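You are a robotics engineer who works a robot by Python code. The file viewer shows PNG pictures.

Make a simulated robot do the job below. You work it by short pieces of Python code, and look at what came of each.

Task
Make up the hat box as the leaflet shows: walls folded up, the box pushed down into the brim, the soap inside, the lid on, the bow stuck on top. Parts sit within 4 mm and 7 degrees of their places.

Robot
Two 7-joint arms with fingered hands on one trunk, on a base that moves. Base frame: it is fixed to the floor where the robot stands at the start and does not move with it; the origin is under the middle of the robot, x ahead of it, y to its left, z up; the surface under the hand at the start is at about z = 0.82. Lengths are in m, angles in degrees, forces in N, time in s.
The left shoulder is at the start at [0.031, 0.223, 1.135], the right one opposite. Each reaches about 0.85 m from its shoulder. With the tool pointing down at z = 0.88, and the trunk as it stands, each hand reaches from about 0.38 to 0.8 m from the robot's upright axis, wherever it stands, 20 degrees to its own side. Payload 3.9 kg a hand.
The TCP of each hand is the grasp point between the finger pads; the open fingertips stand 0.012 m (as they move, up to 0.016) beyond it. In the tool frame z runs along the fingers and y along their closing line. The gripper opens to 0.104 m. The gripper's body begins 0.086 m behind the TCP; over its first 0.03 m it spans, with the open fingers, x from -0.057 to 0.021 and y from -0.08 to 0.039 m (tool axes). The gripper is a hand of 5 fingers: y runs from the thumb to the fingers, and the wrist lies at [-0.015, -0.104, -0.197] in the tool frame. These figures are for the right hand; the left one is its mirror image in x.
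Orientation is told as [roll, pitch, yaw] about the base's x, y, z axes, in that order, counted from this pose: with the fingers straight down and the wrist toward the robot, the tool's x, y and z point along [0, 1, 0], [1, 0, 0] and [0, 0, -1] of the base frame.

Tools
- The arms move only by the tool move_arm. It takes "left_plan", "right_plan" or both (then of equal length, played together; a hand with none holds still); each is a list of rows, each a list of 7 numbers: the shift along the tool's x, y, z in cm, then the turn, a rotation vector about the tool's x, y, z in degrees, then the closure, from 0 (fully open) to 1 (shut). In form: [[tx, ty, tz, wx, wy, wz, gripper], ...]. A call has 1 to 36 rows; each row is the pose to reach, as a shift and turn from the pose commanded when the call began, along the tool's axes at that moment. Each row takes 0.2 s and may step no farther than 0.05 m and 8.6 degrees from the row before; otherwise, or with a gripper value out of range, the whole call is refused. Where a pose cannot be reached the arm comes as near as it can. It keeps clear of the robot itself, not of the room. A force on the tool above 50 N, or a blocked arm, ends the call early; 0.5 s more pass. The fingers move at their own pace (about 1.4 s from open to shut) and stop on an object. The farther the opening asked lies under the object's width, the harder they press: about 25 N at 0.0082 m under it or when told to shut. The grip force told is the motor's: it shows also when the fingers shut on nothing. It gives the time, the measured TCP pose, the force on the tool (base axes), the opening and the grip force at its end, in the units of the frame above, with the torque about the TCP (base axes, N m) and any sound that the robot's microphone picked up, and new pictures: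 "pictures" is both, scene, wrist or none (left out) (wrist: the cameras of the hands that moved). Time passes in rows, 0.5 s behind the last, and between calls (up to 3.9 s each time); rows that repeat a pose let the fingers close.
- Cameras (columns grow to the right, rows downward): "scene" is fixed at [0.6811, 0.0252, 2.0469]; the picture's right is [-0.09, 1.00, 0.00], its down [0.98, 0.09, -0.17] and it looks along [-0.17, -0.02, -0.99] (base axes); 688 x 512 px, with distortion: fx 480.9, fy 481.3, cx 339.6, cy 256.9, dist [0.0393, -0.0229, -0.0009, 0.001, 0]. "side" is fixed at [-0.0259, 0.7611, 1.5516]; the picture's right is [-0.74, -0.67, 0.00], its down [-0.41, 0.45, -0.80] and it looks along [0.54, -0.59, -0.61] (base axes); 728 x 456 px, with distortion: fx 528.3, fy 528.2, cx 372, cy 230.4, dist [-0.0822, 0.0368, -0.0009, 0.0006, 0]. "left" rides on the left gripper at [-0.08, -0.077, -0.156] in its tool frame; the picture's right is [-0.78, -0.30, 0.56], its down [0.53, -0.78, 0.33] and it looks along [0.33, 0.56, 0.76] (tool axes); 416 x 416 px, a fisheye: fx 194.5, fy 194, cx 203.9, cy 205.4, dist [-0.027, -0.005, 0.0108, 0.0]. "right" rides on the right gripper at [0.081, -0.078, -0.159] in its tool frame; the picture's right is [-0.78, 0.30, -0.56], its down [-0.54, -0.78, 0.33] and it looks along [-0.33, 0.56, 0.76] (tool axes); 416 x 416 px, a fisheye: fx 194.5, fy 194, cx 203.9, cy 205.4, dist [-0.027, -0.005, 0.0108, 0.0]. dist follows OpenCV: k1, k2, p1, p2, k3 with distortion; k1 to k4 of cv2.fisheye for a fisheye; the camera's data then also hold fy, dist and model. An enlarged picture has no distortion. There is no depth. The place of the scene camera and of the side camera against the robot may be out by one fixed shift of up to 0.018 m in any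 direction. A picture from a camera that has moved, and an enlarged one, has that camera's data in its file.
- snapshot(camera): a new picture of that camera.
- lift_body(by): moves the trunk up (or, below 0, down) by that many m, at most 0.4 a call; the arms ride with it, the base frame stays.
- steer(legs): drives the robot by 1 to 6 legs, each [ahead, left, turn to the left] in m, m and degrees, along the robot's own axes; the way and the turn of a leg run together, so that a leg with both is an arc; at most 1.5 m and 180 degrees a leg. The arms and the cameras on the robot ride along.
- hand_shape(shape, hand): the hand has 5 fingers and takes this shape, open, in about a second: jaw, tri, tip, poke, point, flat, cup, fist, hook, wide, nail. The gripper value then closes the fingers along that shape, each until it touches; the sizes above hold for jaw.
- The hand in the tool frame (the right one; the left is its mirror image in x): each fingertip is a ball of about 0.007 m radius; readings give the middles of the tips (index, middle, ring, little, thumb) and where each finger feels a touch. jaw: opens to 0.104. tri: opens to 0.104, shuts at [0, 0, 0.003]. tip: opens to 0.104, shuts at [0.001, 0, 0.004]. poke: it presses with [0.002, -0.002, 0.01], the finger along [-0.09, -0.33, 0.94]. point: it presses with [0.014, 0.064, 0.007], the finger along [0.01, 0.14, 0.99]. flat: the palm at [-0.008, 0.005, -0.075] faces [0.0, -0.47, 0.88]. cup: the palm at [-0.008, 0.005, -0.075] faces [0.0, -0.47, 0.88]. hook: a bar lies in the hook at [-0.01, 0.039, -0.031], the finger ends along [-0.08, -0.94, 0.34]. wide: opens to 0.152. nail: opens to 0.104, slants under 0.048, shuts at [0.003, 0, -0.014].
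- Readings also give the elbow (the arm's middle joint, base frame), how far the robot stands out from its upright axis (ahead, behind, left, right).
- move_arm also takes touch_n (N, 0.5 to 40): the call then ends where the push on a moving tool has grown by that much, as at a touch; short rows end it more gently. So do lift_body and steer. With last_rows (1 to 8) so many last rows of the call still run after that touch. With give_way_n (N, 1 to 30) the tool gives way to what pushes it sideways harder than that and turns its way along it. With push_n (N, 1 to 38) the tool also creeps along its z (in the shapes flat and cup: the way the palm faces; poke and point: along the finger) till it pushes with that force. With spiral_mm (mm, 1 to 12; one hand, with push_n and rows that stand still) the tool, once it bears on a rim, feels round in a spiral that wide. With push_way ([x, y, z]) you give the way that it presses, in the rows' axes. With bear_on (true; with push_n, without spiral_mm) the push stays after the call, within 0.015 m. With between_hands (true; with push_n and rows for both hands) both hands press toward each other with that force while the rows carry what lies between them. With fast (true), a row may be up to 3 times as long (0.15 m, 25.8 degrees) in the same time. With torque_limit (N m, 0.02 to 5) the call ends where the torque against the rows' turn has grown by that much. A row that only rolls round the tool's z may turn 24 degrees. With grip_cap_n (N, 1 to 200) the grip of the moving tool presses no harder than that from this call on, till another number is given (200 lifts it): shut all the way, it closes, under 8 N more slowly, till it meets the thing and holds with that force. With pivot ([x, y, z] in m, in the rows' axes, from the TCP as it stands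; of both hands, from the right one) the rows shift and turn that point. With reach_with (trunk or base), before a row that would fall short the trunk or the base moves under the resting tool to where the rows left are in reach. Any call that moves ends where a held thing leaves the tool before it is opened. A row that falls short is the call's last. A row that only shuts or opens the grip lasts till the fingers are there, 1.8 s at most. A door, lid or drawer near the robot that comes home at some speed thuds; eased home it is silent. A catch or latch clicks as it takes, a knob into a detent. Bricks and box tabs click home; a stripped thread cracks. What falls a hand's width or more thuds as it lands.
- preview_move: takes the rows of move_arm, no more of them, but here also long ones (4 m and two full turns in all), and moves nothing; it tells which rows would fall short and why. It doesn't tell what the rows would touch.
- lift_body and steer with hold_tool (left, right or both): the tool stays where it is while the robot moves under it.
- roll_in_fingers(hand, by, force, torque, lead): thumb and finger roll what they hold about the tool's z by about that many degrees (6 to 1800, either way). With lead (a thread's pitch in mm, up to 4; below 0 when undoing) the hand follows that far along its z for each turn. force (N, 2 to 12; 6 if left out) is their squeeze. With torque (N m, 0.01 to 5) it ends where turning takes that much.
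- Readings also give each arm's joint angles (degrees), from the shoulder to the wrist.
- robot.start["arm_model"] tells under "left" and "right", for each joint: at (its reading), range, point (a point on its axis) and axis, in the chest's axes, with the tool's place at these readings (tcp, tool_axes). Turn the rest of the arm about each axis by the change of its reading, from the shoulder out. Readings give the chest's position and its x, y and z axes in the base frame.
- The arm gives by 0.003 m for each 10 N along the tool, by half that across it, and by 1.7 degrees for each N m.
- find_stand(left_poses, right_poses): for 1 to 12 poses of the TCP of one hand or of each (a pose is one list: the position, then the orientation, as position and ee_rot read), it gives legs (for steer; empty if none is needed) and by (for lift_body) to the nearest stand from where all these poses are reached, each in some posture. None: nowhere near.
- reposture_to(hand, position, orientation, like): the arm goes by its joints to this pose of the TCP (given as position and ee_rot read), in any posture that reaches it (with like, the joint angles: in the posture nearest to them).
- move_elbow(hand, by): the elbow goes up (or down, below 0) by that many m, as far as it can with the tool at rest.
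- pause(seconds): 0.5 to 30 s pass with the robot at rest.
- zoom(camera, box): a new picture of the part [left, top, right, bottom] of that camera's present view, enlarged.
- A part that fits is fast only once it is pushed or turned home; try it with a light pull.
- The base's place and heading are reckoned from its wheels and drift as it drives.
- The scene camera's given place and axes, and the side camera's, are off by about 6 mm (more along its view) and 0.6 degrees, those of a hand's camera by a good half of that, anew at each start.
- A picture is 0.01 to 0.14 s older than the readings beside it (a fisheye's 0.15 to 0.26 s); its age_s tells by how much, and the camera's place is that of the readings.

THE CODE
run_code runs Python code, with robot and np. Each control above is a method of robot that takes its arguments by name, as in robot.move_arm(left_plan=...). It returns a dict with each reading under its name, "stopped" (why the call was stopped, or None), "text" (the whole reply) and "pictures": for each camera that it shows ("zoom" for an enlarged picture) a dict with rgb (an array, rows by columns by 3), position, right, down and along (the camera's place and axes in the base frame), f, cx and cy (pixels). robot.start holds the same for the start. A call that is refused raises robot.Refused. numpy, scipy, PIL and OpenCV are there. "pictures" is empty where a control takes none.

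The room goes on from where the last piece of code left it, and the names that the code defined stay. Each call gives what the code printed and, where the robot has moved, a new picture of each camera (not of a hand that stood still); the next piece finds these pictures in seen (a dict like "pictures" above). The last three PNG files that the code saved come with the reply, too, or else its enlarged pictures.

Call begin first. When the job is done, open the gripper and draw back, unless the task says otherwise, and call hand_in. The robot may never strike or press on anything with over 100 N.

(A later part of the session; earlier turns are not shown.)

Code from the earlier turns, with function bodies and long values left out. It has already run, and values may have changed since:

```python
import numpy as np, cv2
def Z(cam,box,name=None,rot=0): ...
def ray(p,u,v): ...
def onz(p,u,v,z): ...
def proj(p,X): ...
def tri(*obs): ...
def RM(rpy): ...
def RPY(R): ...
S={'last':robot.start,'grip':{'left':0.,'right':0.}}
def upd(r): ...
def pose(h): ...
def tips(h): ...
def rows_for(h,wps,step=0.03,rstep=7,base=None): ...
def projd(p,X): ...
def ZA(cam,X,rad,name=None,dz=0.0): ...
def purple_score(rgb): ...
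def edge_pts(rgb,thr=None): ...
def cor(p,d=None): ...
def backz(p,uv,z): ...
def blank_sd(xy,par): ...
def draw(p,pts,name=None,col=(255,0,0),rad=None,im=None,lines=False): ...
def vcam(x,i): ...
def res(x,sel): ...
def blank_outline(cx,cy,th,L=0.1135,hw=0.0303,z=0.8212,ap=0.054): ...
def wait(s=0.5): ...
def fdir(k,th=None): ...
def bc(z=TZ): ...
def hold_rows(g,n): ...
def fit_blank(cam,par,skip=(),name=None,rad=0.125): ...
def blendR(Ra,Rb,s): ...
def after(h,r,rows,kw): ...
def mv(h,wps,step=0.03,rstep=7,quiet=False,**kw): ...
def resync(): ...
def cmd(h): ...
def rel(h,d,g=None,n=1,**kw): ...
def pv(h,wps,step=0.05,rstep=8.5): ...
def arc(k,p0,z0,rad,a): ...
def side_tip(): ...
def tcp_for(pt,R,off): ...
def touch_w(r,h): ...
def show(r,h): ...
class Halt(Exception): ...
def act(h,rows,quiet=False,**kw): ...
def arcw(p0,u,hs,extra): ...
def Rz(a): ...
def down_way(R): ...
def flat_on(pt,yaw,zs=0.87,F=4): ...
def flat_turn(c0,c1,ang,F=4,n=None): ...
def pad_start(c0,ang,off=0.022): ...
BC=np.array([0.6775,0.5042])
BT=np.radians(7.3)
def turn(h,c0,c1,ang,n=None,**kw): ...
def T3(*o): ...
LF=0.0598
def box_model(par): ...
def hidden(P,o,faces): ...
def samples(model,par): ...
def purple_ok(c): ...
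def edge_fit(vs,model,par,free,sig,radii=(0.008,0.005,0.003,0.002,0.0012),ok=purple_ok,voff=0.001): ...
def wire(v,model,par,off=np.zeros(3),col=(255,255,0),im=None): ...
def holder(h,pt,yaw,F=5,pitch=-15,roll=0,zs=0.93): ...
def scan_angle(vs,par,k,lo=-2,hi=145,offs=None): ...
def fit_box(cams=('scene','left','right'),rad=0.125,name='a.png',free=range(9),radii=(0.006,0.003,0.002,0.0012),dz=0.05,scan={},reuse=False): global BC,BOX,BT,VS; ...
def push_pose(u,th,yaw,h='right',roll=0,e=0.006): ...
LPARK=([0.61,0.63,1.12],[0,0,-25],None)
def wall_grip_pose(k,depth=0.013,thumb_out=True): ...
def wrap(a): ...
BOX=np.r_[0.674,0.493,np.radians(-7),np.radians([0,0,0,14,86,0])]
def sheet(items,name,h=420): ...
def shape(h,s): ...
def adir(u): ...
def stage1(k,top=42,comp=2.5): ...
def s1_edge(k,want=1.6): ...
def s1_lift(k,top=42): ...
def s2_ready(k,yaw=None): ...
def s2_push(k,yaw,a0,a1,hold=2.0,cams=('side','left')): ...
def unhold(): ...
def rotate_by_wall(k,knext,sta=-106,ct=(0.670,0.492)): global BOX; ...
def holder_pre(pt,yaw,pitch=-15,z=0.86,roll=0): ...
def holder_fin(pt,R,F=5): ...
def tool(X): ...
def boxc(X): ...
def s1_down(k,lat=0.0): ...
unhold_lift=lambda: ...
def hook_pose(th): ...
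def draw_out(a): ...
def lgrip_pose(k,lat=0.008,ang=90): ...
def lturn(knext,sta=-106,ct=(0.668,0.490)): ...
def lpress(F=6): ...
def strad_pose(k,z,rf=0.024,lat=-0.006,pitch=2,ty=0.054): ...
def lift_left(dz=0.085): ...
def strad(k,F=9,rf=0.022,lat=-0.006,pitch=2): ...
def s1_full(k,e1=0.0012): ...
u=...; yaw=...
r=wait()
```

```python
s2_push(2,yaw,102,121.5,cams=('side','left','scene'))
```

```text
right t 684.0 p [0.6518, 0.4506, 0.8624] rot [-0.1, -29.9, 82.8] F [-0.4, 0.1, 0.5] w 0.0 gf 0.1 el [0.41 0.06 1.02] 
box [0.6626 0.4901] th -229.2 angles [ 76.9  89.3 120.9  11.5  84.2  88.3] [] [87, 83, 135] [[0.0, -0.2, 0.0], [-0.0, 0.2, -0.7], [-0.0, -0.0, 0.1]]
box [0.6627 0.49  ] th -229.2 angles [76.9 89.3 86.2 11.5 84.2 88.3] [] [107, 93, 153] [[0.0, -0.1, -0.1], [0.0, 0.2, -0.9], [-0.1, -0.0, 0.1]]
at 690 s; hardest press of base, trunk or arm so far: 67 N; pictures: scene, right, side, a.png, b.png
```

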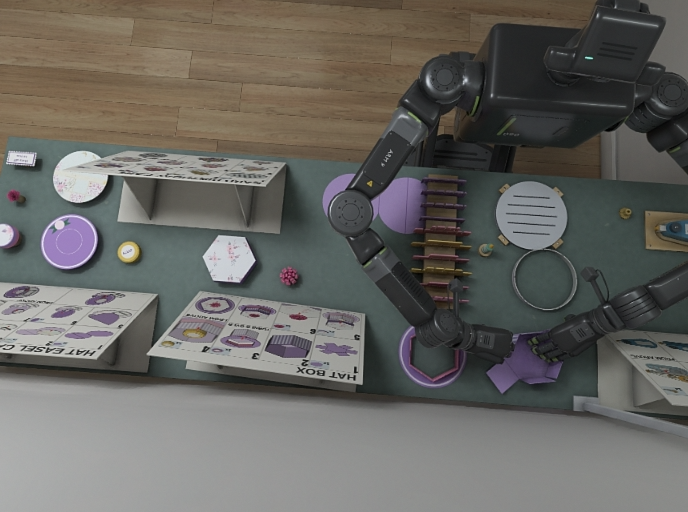

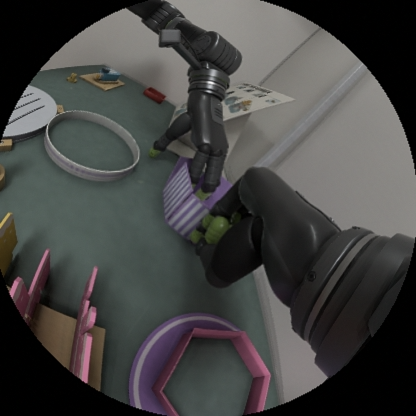

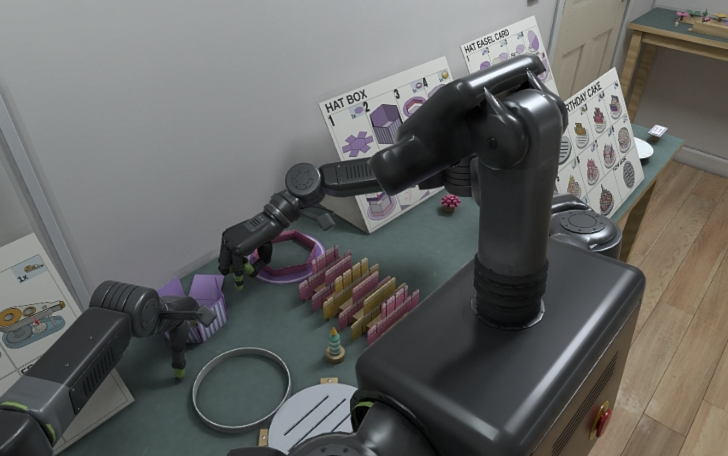

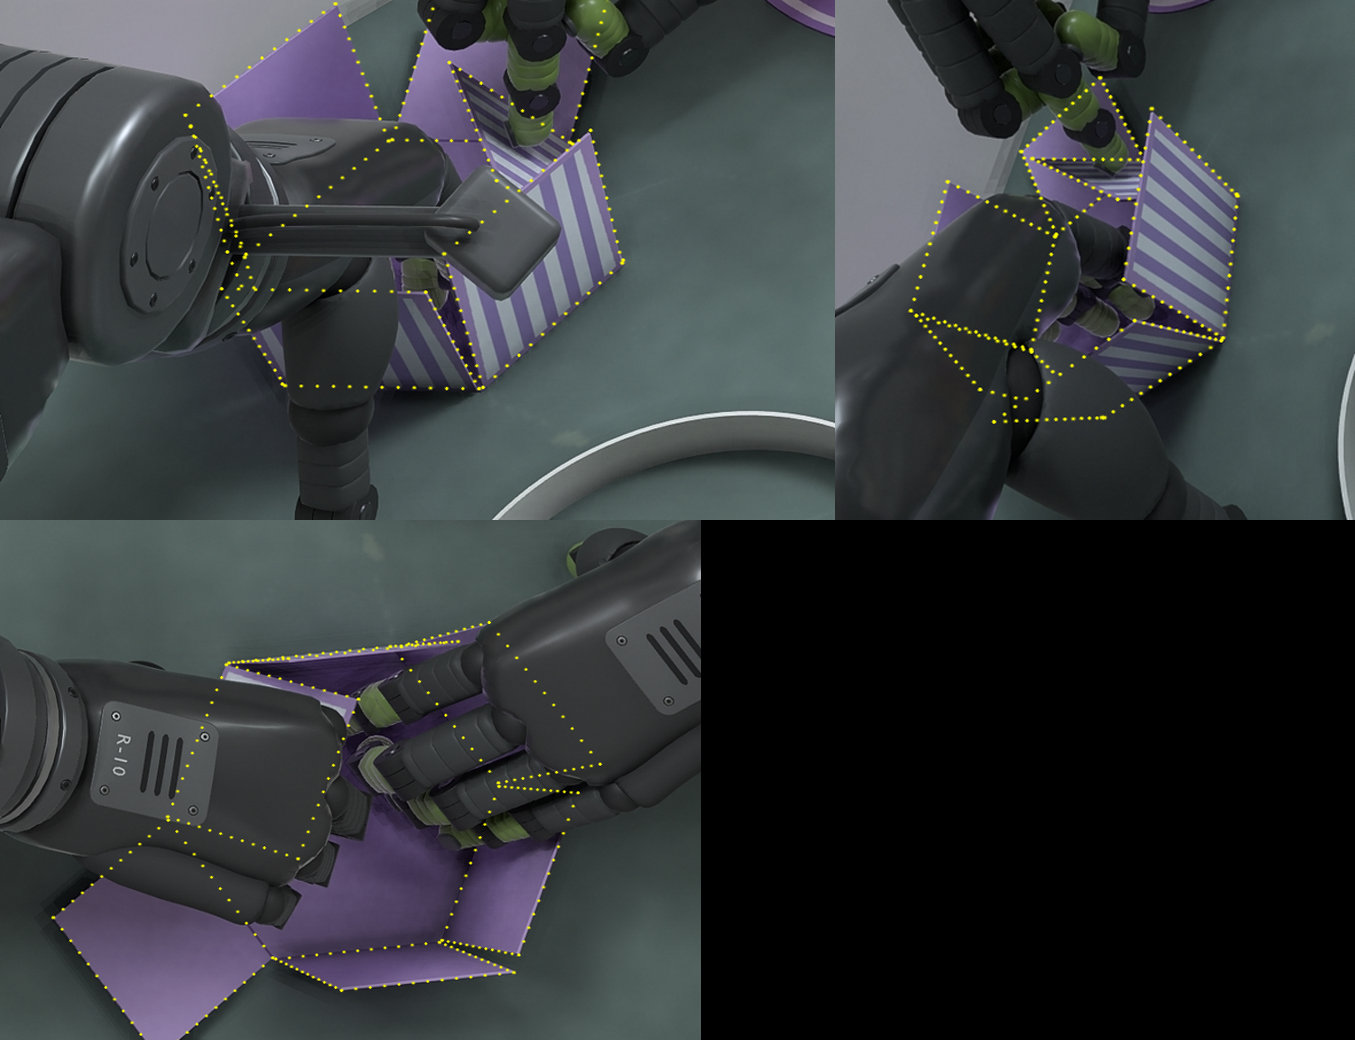

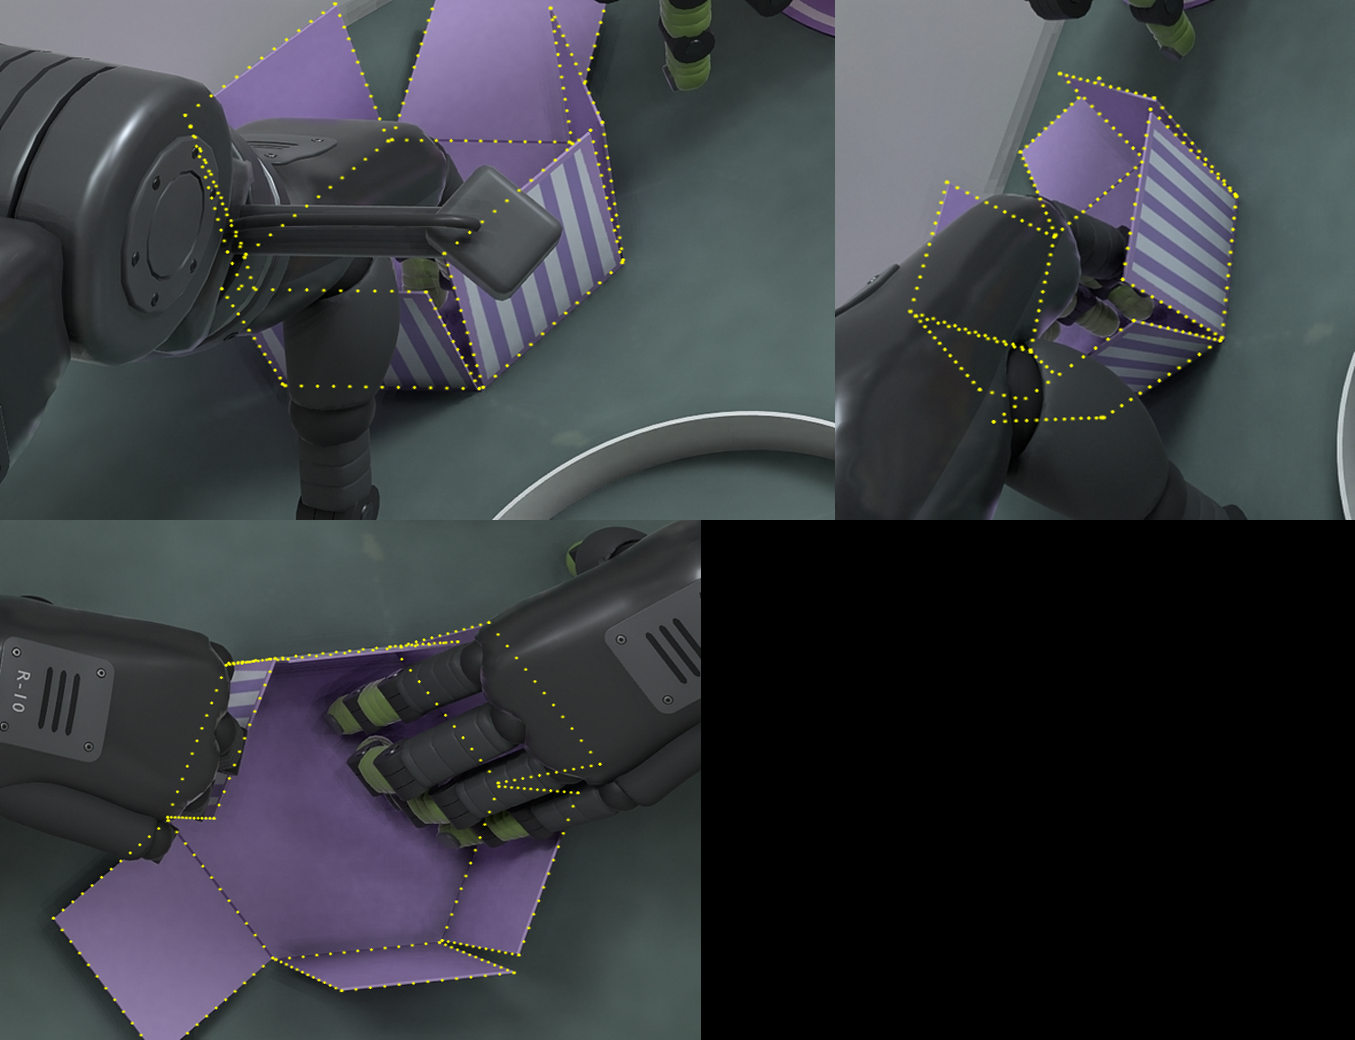

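```python
def rotate_by_wall(k,knext,sta=-110,ct=(0.663,0.492),ang=None):
    global BOX
    ct=np.array(ct); p,R=wall_grip_pose(k,depth=0.014)
    mv('right',[(cmd('right')*[1,1,0]+[0,0,max(0.94,cmd('right')[2])],None,None,3)],quiet=True)
    if S['last']['right_shape']!='tri': shape('right','tri')
    mv('right',[(p+[0,0,0.07],R,0.68),(p+[0,0,0.03],R,None,3)],quiet=True)
    r=mv('right',[(p,R,None,5)],touch_n=3,quiet=True)
    if r['stopped']: print('stopped on the way down',r['right_position'],p); mv('right',[(p,R,None,3)],touch_n=3)
    mv('right',[(None,None,0.9,1)],grip_cap_n=10,quiet=True); mv('right',[(None,None,1.0,1)],quiet=True); r=wait(); show(r,'right')
    if r['right_finger_force']<3 or not r.get('right_touch'): raise Halt('no grip')
    ang=wrap(sta-np.degrees(BT+knext*np.pi/3)) if ang is None else ang; print('turn',ang)
    rel('right',np.r_[ct-BC,0.0005],n=3,quiet=True); y0=RPY(S['cmd']['right'][1])[2]; rest=ang
    for i in range(4):
        r=turn('right',ct,ct,rest,n=min(36,int(abs(rest)/1.8)+1),touch_n=5,quiet=True); st=r['stopped']; r=wait()
        if not st: break
        if np.linalg.norm(r['right_mean force'])>1.5: raise Halt('turn stopped')
        rest=ang-(RPY(S['cmd']['right'][1])[2]-y0)
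    rel('right',[0,0,-0.001],n=2,quiet=True)
    mv('right',[(None,None,0.9,1)],quiet=True); mv('right',[(None,None,0.7,1)],quiet=True); rel('right',[0,0,0.05],n=5,quiet=True)
    mv('right',[(cmd('right')+[0,0,0.04],None,None),([0.63,0.31,1.0],[0,-5,65],None)],quiet=True); wait()
    BOX[:2]=ct; BOX[2]+=np.radians(ang)
    fit_box(cams=('scene','side','right','left'),radii=(0.012,0.006,0.003,0.0015),name='c.png')
def clear_both():
    mv('right',[(cmd('right')+[0,0,0.09],None,None,4),([0.62,0.28,1.0],[0,-10,65],None)],quiet=True)
    lift_left(); mv('left',[(cmd('left')+[0,0,0.05],None,None),(LPARK[0],LPARK[1],None)],quiet=True); wait()
    fit_box(cams=('scene','side','left','right'),name='b.png')
clear_both()
rotate_by_wall(2,3)
```

```text
box [0.6608 0.4914] th -228.9 angles [76.8 90.1 85.6 11.6 84.3 88.3] [] [205, 160, 189, 181] [[-0.1, -0.2, -0.0], [-0.3, -0.2, -0.0], [0.1, 0.0, 0.5], [0.3, 0.4, 0.3]]
right t 707.8 p [0.6441, 0.4367, 0.8699] rot [0.1, -4.5, 70.9] F [0.15, 0.05, 0.13] w 0.0003 gf 9.5 el [0.43 0.08 1.13] 
    touch [[0.0089, 0.0008, 0.0028], [-0.0081, 0.0024, 0.004], None, None, [-0.0004, -0.0013, 0.0029]]
turn -61.1361560006699
Traceback (most recent call last):
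  File "code102", line 28, in <module>
    rotate_by_wall(2,3)
    ~~~~~~~~~~~~~~^^^^^
  File "code102", line 16, in rotate_by_wall
    if np.linalg.norm(r['right_mean force'])>1.5: raise Halt('turn stopped')
                                                  ^^^^^^^^^^^^^^^^^^^^^^^^^^
Halt: turn stopped
at 712 s; hardest press of base, trunk or arm so far: 67 N; pictures: scene, right, left, side, b.png
```

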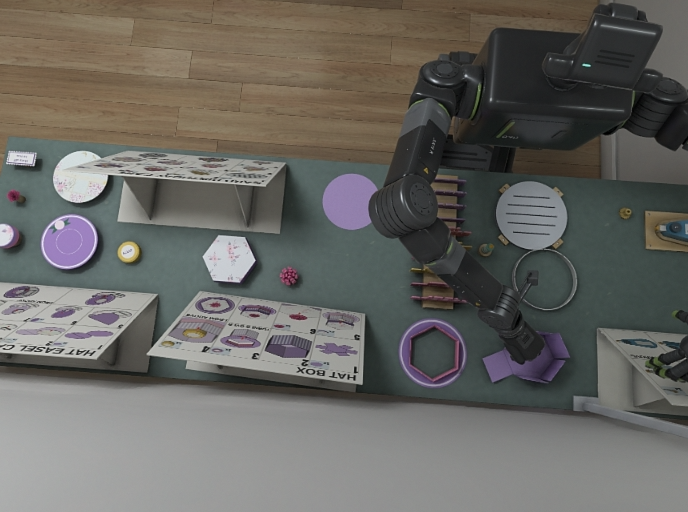

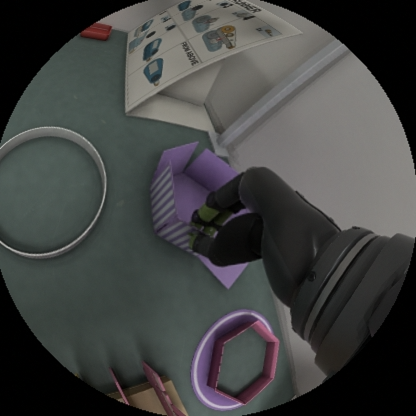

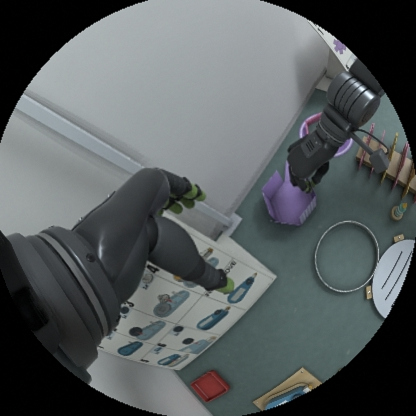

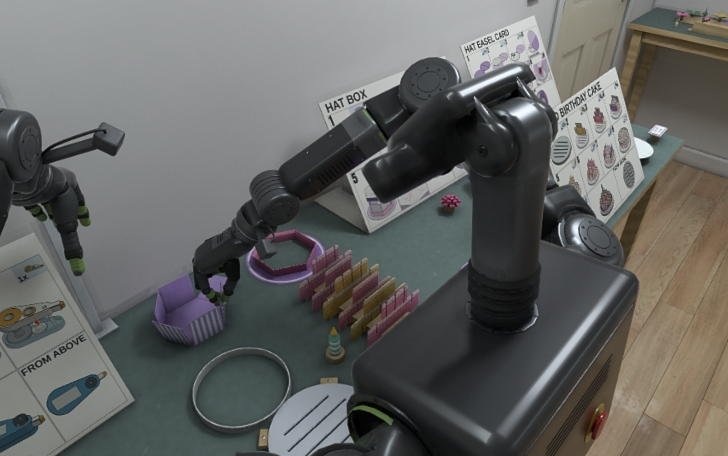

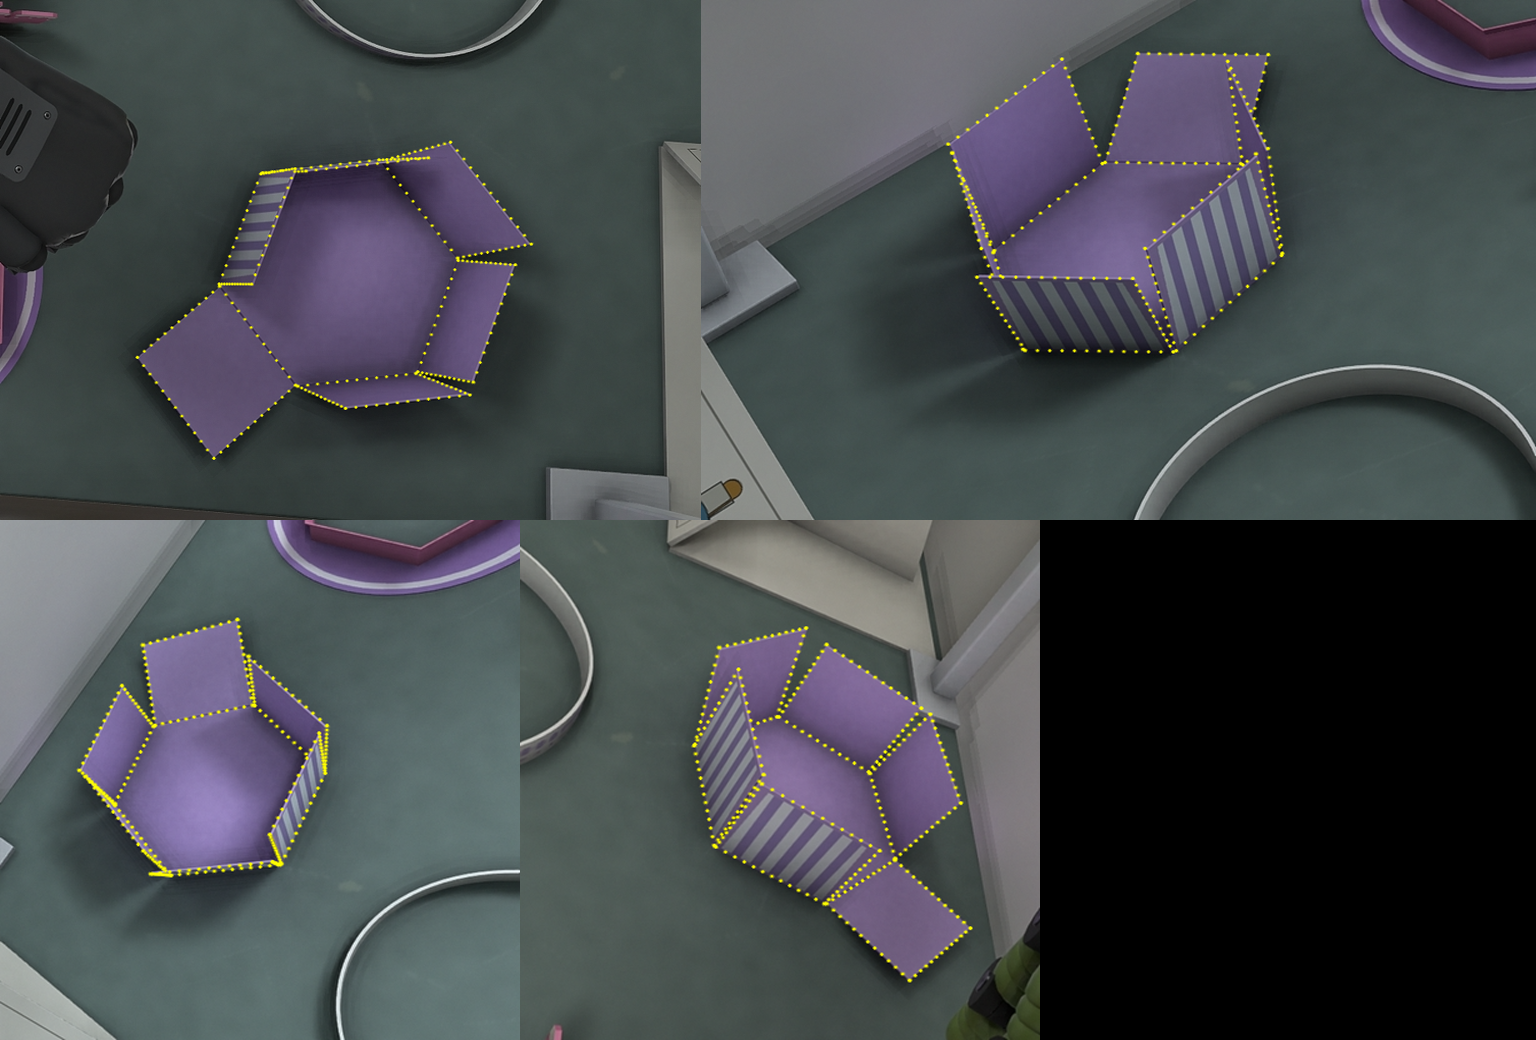

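```python
r=wait(); print(r['text']); print(S['cmd']['right'][0],RPY(S['cmd']['right'][1]))
sheet([ZA('scene',[0.66,0.49,0.84],0.14),ZA('side',[0.66,0.49,0.84],0.14),ZA('right',[0.66,0.49,0.84],0.1,dz=0.06),ZA('left',[0.66,0.49,0.84],0.1,dz=0.06)],'a.png',520)
```

```text
t: 713.0
left_position: [0.6133, 0.6299, 1.1135]
left_ee_rot: [-0.1, 0.6, -24.8]
left_ft_force: [0.0, 0.5, -0.3]
left_mean force: [0.14, 0.22, 0.08]
left_ft_torque: [0.02, -0.03, 0.01]
left_grip_width: 0.0944
left_finger_force: 0.1
left_shape: jaw
left_fingertips: [[-0.0056, 0.0524, 0.0036], [0.011, 0.0542, 0.0039], [0.027, 0.0539, 0.0011], [0.0429, 0.0543, -0.0167], [-0.0006, -0.0554, 0.0034]]
left_joint angles: [123.7, 51.0, -85.2, 93.7, 96.1, -79.8, 21.2]
left_elbow: [0.3285, 0.8757, 1.1869]
right_position: [0.629, 0.4424, 0.8689]
right_ee_rot: [0.1, -4.1, 53.6]
right_ft_force: [1.2, 0.0, 1.3]
right_mean force: [-0.02, -0.05, 1.75]
right_ft_torque: [-0.01, -0.02, 0.0]
right_grip_width: 0.0003
right_finger_force: 9.7
right_shape: tri
right_fingertips: [[0.0094, 0.0053, 0.0034], [-0.0081, 0.0061, 0.0033], [-0.026, -0.0042, -0.0651], [-0.0364, -0.0057, -0.0712], [0.0004, -0.0064, 0.0038]]
right_touch: [[0.0087, -0.0002, 0.0028], [-0.0075, 0.0006, 0.0039], -, -, [0.0019, -0.001, 0.0032]]
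right_joint angles: [121.1, 15.3, -129.3, 91.4, 102.4, -19.2, 18.2]
right_elbow: [0.4215, 0.1165, 1.2023]
trunk travel left (down, up): [-0.207, 0.185]
robot x, y, heading: [0.0813, 0.4098, 0.0]
stands out: [0.608, 0.412, 0.536, 0.368]
chest position: [0.0877, 0.4121, 1.0902]
chest axes: [[0.9921, -0.0041, -0.1252], [0.004, 1.0, -0.0011], [0.1252, 0.0006, 0.9921]]
hardest press of base, trunk or arm so far: 67 N
stops so far: 2
[0.6293 0.4438 0.8644] [ 0.2 -4.2 53.6]
at 713 s; hardest press of base, trunk or arm so far: 67 N; pictures: scene, side, a.png
```

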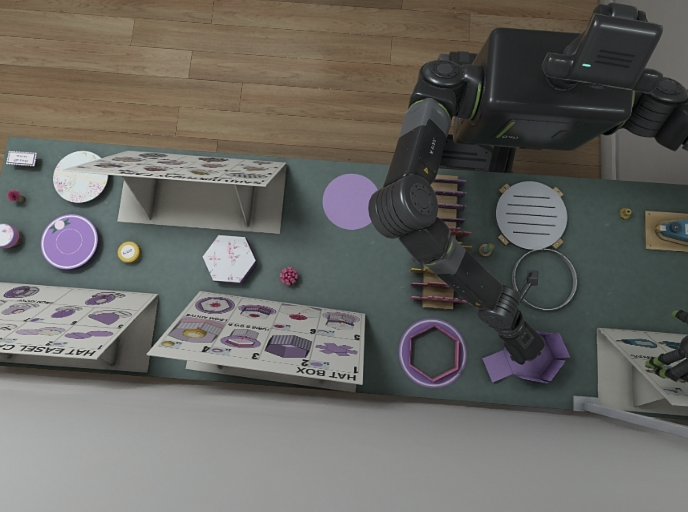

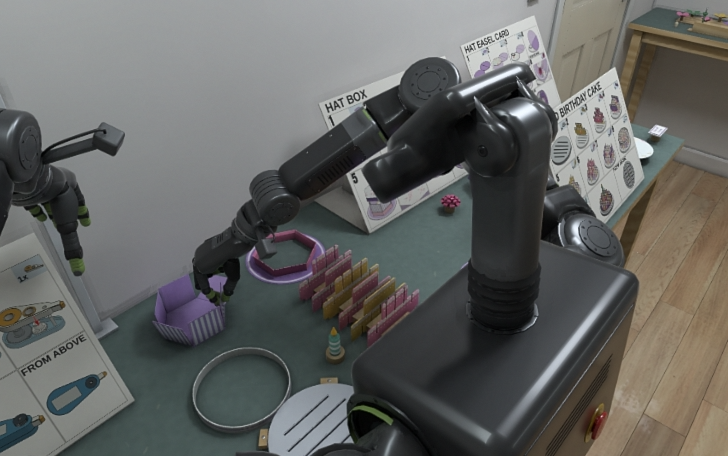

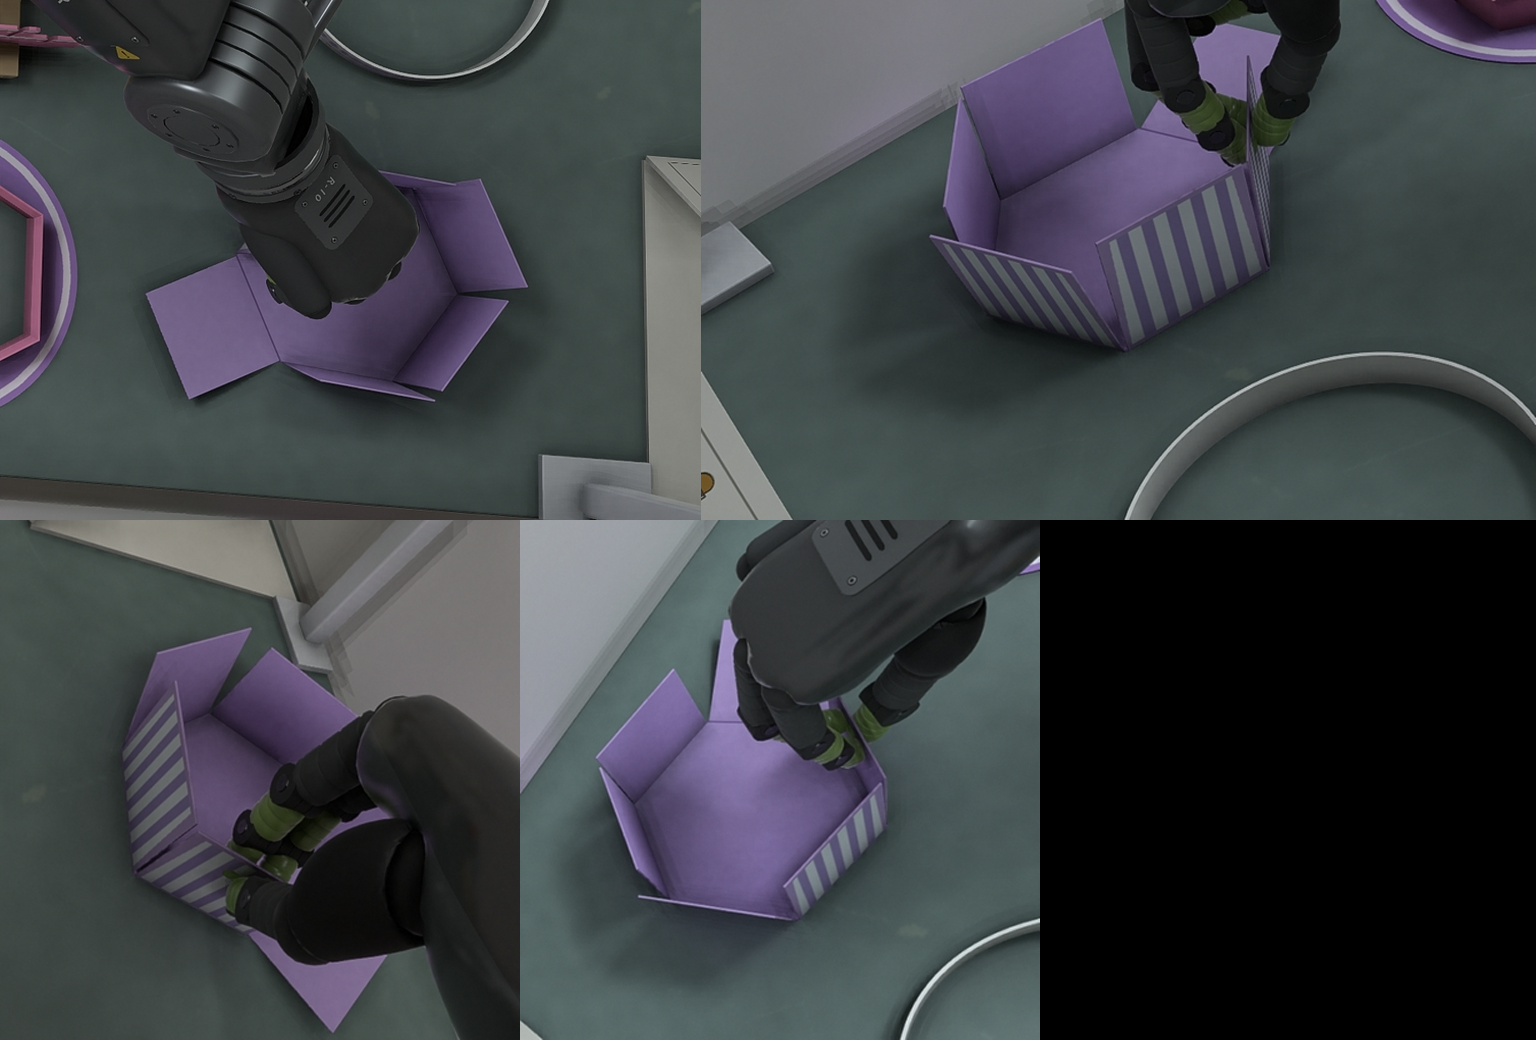

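```python
S['cmd']['right']=pose('right'); ct=np.array([0.663,0.492])
rel('right',[0,0.0005,0.0035],n=3,quiet=True); r=wait(); show(r,'right')
ang=-61.1; y0=70.9
for i in range(4):
    rest=ang-(RPY(S['cmd']['right'][1])[2]-y0)
    r=turn('right',ct,ct,rest,n=min(36,int(abs(rest)/1.5)+1),touch_n=6,quiet=True); st=r['stopped']; r=wait(); show(r,'right')
    if not st: break
    if np.linalg.norm(r['right_mean force'])>1.5: raise Halt('turn stopped')
dz=0.8699-r['right_position'][2]
rel('right',[0,0,min(0,dz)],n=2,quiet=True)
mv('right',[(None,None,0.9,1)],quiet=True); mv('right',[(None,None,0.7,1)],quiet=True); rel('right',[0,0,0.05],n=5,quiet=True)
mv('right',[(cmd('right')+[0,0,0.04],None,None),([0.63,0.31,1.0],[0,-5,65],None)],quiet=True); wait()
BOX[:2]=ct; BOX[2]+=np.radians(ang)
fit_box(cams=('scene','side','right','left'),radii=(0.012,0.006,0.003,0.0015),name='c.png')
```

```text
right t 714.5 p [0.6294, 0.4435, 0.8725] rot [0.0, -4.1, 53.6] F [-0.14, 0.18, 0.0] w 0.0003 gf 9.7 el [0.42 0.11 1.19] 
    touch [[0.008, 0.0004, 0.0034], [-0.0078, 0.0003, 0.0034], None, None, [0.0016, -0.0008, 0.003]]
right t 721.3 p [0.6046, 0.4808, 0.871] rot [-0.1, -4.4, 10.1] F [0.56, -0.23, -0.4] w 0.0003 gf 9.9 el [0.44 0.16 1.17] 
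    touch [[0.0088, -0.0006, 0.0028], [-0.0081, 0.0006, 0.0043], None, None, [0.0005, -0.0008, 0.0028]]
box [0.6597 0.4942] th -288.2 angles [77.2 89.1 85.7 10.8 84.2 88.3] [] [176, 188, 177, 194] [[0.6, 0.5, 0.2], [0.4, 0.7, 0.0], [-0.9, 0.1, -0.3], [-0.2, -1.2, 0.2]]
at 730 s; hardest press of base, trunk or arm so far: 67 N; pictures: scene, right, side, c.png
```

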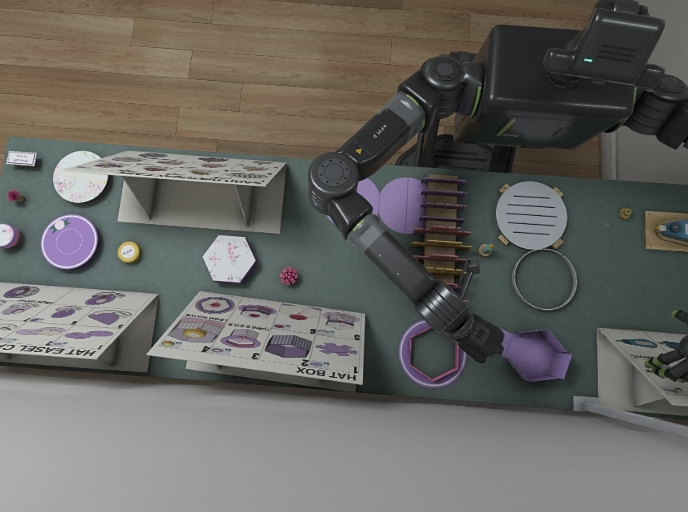

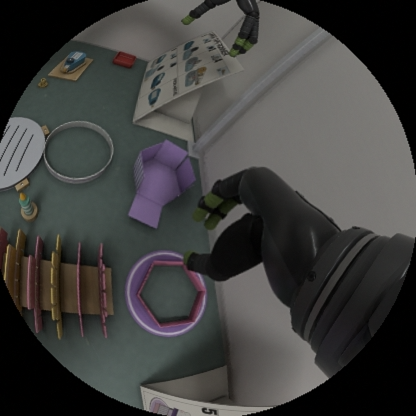

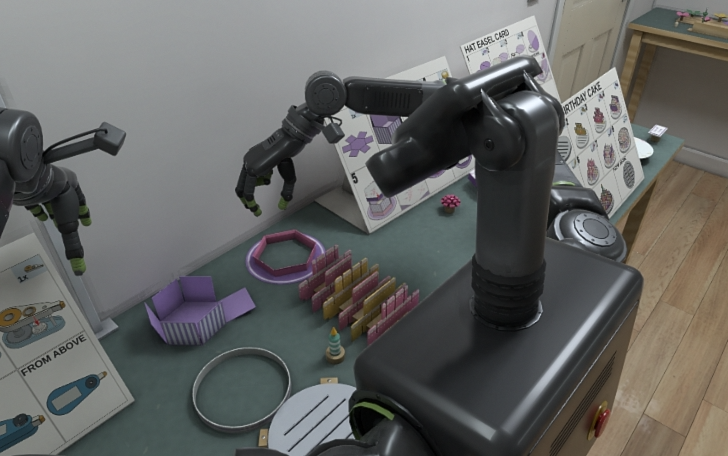

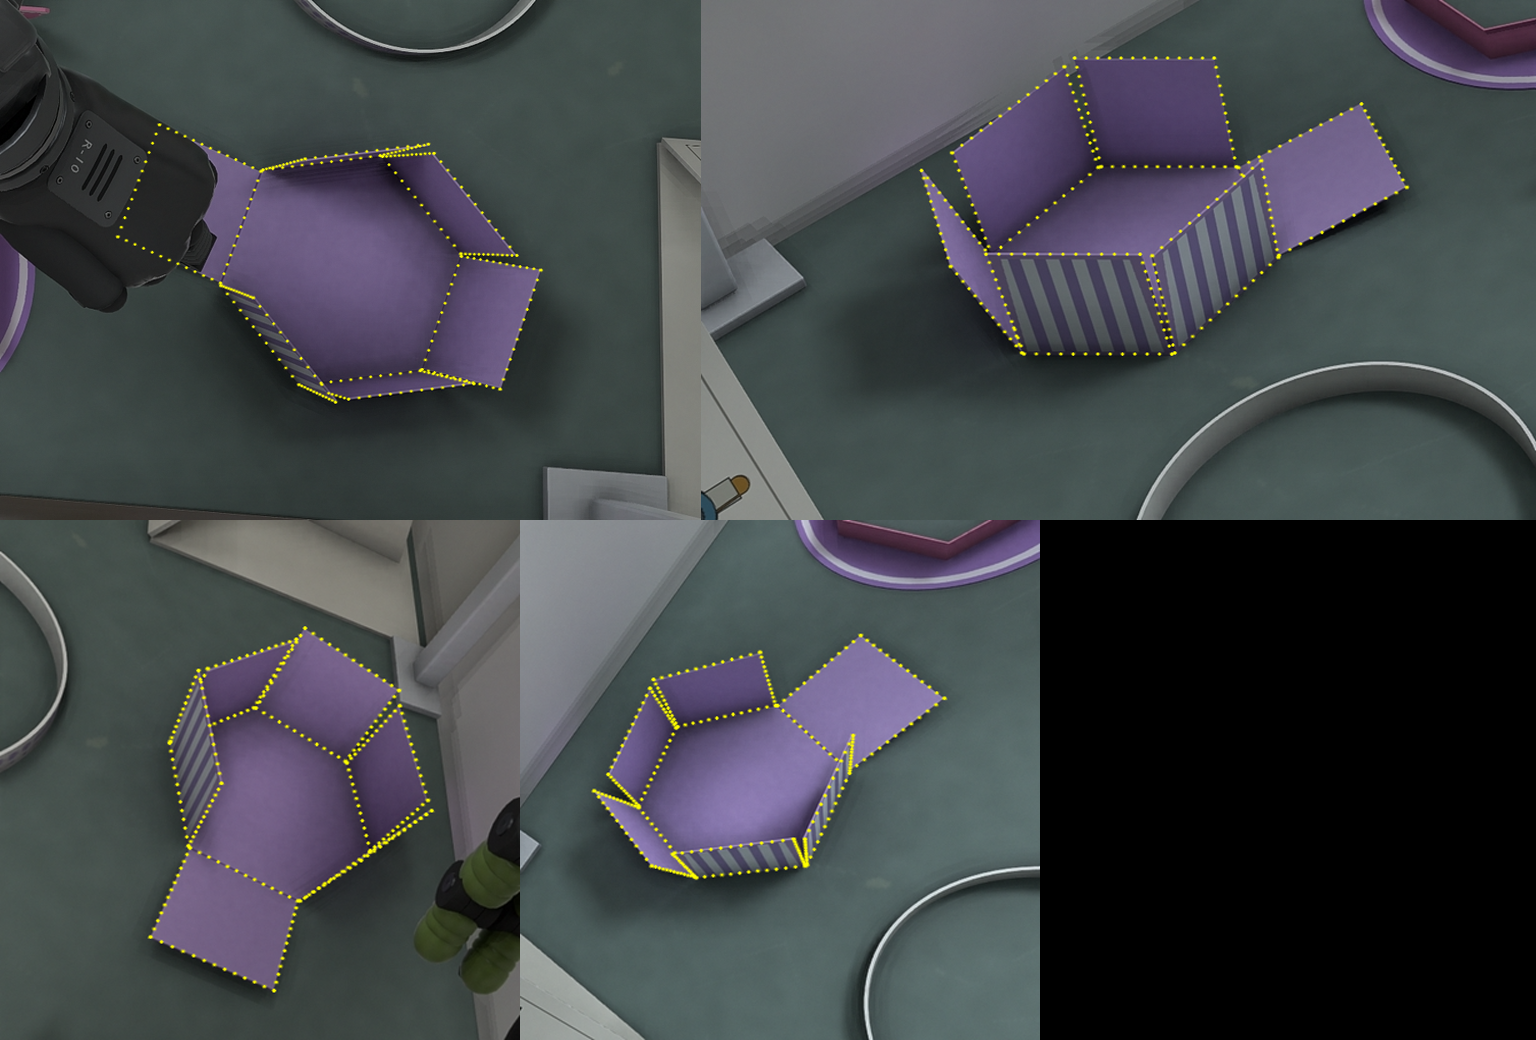

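```python
strad(1)
fit_box(cams=('scene','right','side'),name='b.png')
u=fdir(3); yaw=min(88,adir(-u)+12); Rp=RM([0,-17,yaw]); print(yaw)
shape('right','poke'); r=wait(); TIP=np.array(r['right_fingertips'][0]); print(TIP)
pe=bc()+u*0.128
mv('right',[(tcp_for(pe+[0,0,0.11],Rp,TIP),Rp,None)],quiet=True)
if S['last']['right_elbow'][2]<1.075: r=upd(robot.move_elbow(hand='right',by=0.04)); print('elbow',r['right_elbow'])
mv('right',[(tcp_for(pe+[0,0,0.05],Rp,TIP),Rp,None,3),(tcp_for(pe+[0,0,0.02],Rp,TIP),Rp,None,4)],quiet=True)
for i in range(3):
    r=mv('right',[(tcp_for(pe+[0,0,0.003],Rp,TIP),Rp,None)],step=0.002,touch_n=2,quiet=True); r=wait()
    if r.get('right_touch'): break
show(r,'right'); print(touch_w(r,'right'),tips('right')[0])
sheet([ZA('side',bc()+u*0.09,0.05,dz=0.05),ZA('right',bc()+u*0.1,0.05,dz=0.03),ZA('left',bc()+u*0.09,0.05,dz=0.05)],'a.png',450)
```

```text
!! SHORT left [ 0.0008 -0.001  -0.0062]

[None, array([0.6417, 0.502 , 0.8213]), None, None, None]
left t 741.3 p [0.5998, 0.5381, 0.8337] rot [0.0, 0.7, -48.3] F [-0.6, 0.31, 7.18] w 0.0948 gf 0.0 el [0.36 0.86 1.07] 
    touch [None, [0.0083, 0.0553, 0.0126], None, None, None]
left t 741.8 p [0.5997, 0.5381, 0.8334] rot [0.0, 0.7, -48.3] F [-0.53, 0.36, 9.89] w 0.0947 gf 0.0 el [0.36 0.86 1.07] 
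    touch [None, [0.0088, 0.0559, 0.0122], None, None, None]
box [0.6615 0.4936] th -287.9 angles [77.1 90.  85.7 10.7 83.9 88.2] [] [131, 146, 119] [[0.7, 0.0, 0.1], [-0.9, -0.3, -0.5], [0.2, 0.2, -0.1]]
84.1269169279726
[0.0023 0.0004 0.0025]
right t 753.2 p [0.6246, 0.371, 0.8299] rot [0.0, -17.1, 84.1] F [0.25, 0.11, 0.69] w 0.0003 gf 0.1 el [0.39 0.02 1.02] 
    touch [[0.004, 0.0028, 0.011], None, None, None, None]
[array([0.6212, 0.3773, 0.8202]), None, None, None, None] [0.6222 0.3735 0.8266]
at 753 s; hardest press of base, trunk or arm so far: 67 N; pictures: scene, right, left, side, b.png, a.png
```

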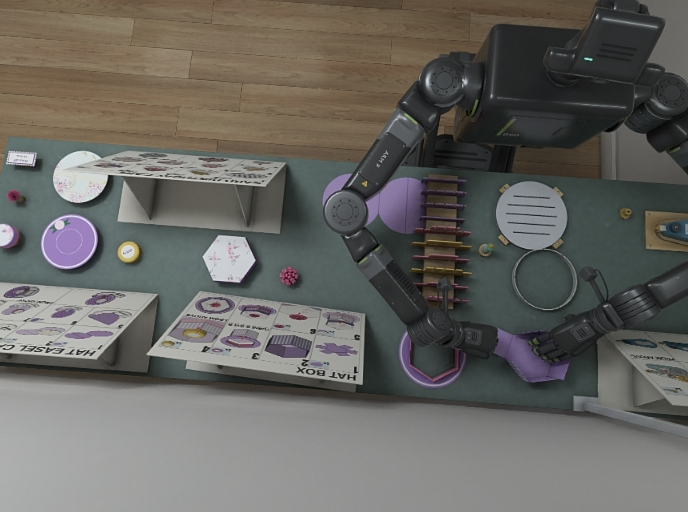

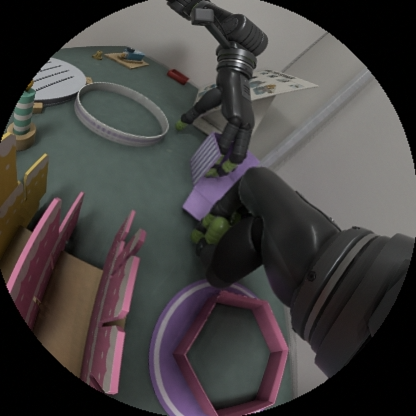

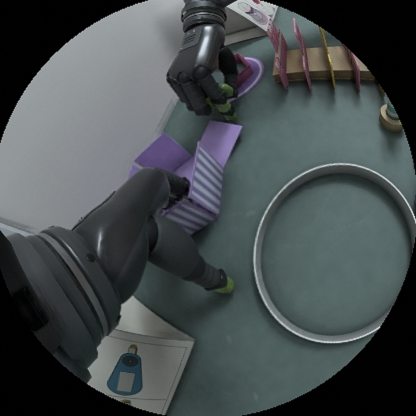

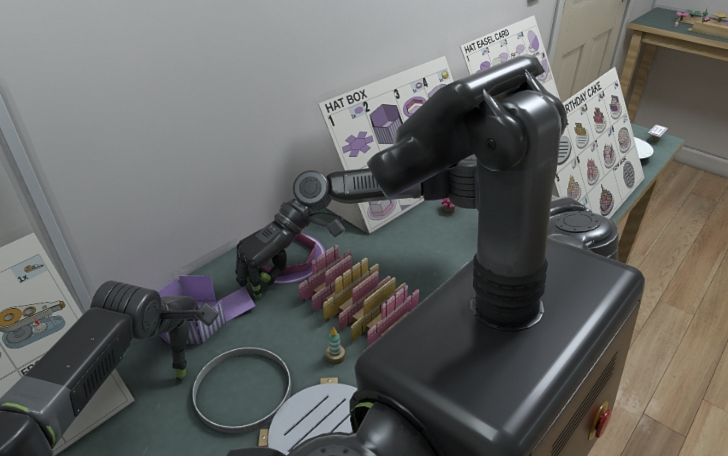

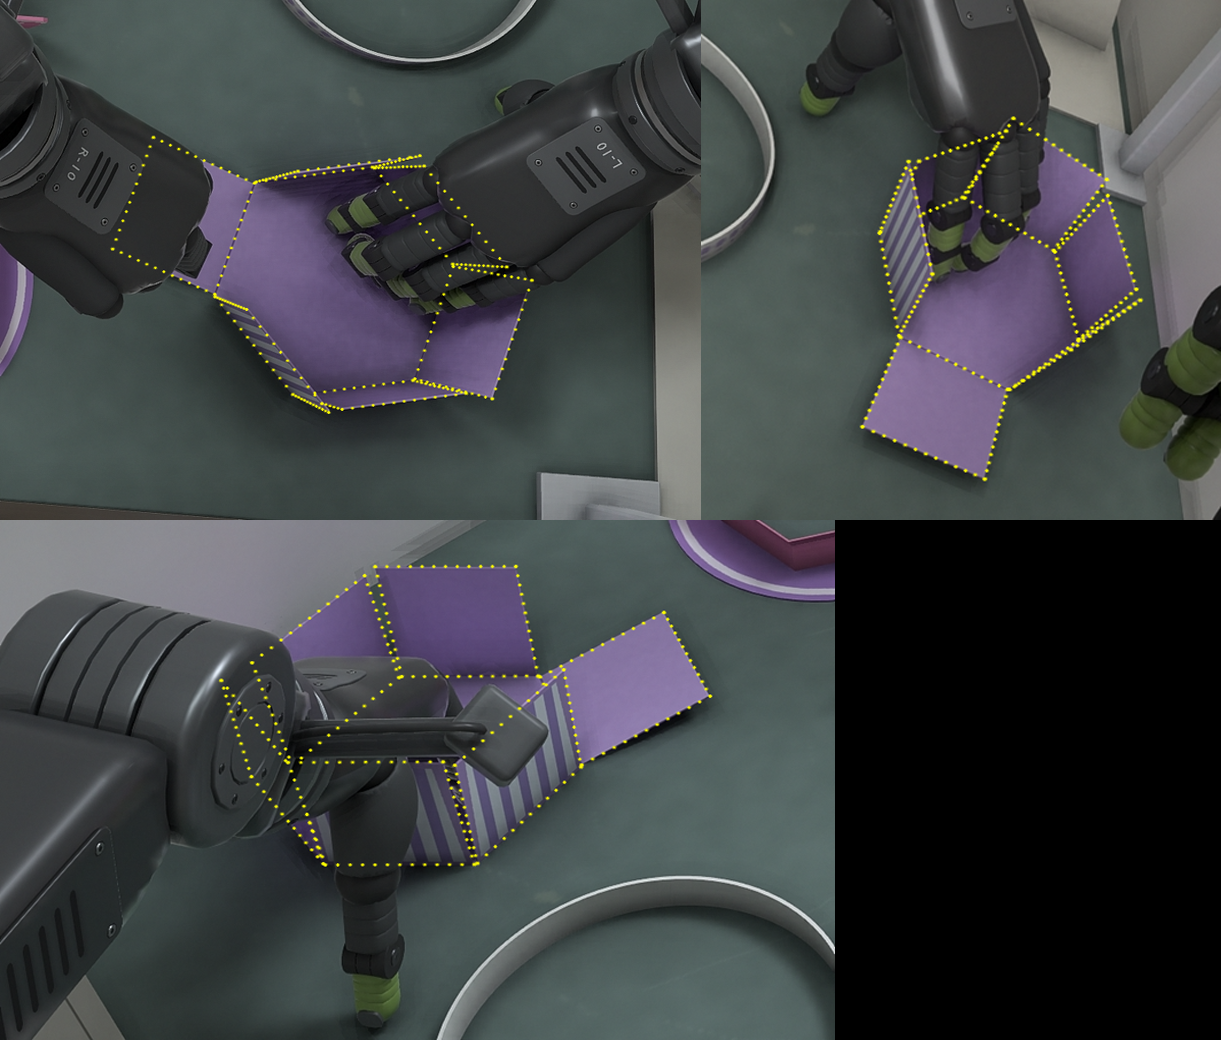

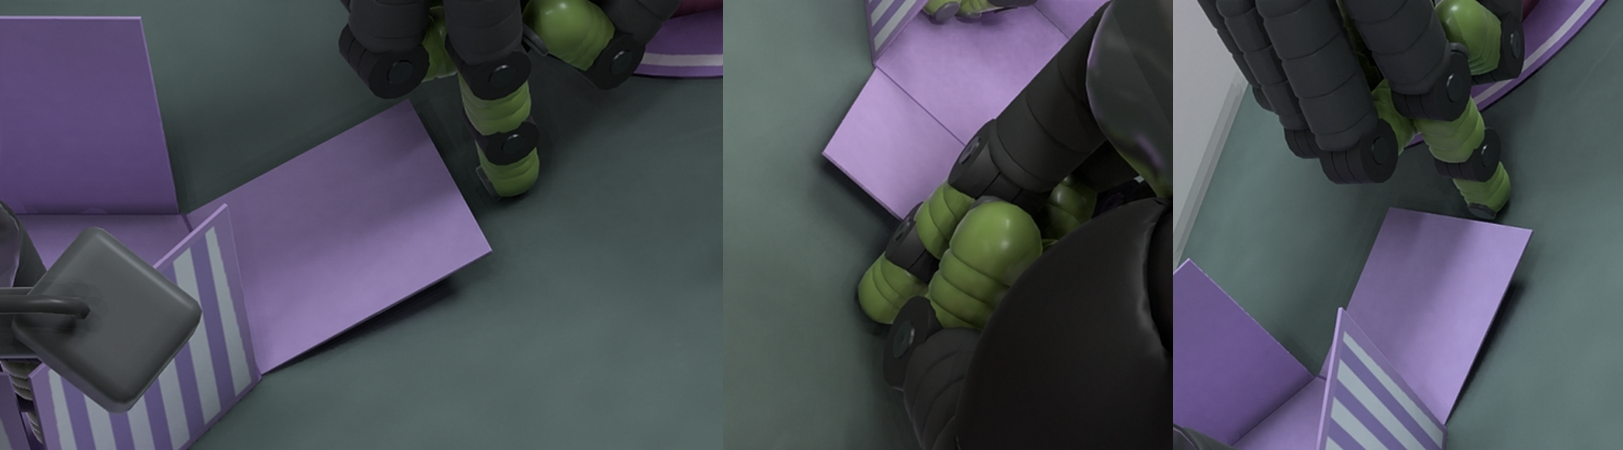

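```python
rel('right',[0,0,0.0012],n=2,quiet=True)
for i in range(10):
    r=wait(); rad=(tips('right')[0]-bc())@u; Fr=np.array(r['right_mean force'])@u
    print('radial %.4f push %.2f Fz %.2f z %.4f'%(rad,Fr,r['right_mean force'][2],tips('right')[0][2]),r.get('right_touch'))
    if Fr>=1.8: break
    if rad<0.113: raise Halt('no edge')
    r=rel('right',-u*max(0.001,min(0.004,rad-0.121)),n=3,quiet=True)
fit_box(cams=('scene','left','side'),free=[0,1,2,6],scan={3:(0,30)},name='b.png',rad=0.12)
```

```text
radial 0.1269 push -0.20 Fz -0.10 z 0.8270 None
radial 0.1230 push 0.08 Fz -0.29 z 0.8263 None
radial 0.1214 push -0.26 Fz 0.20 z 0.8283 None
radial 0.1201 push -0.42 Fz 0.76 z 0.8262 [[0.0055, 0.0029, 0.0113], None, None, None, None]
radial 0.1219 push 0.21 Fz 0.01 z 0.8279 None
radial 0.1204 push -0.05 Fz 0.17 z 0.8290 None
radial 0.1201 push -0.34 Fz 0.26 z 0.8293 None
radial 0.1181 push 2.18 Fz 0.58 z 0.8258 [[0.0019, 0.0058, 0.0018], None, None, None, None]
box [0.6623 0.4946] th -287.9 angles [77.1 90.  85.7  9.6 83.9 88.2] [] [133, 86, 113] [[0.5, 0.2, 0.2], [-0.7, -0.6, -0.2], [0.2, 0.4, 0.1]]
at 765 s; hardest press of base, trunk or arm so far: 67 N; pictures: scene, right, side, b.png
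```

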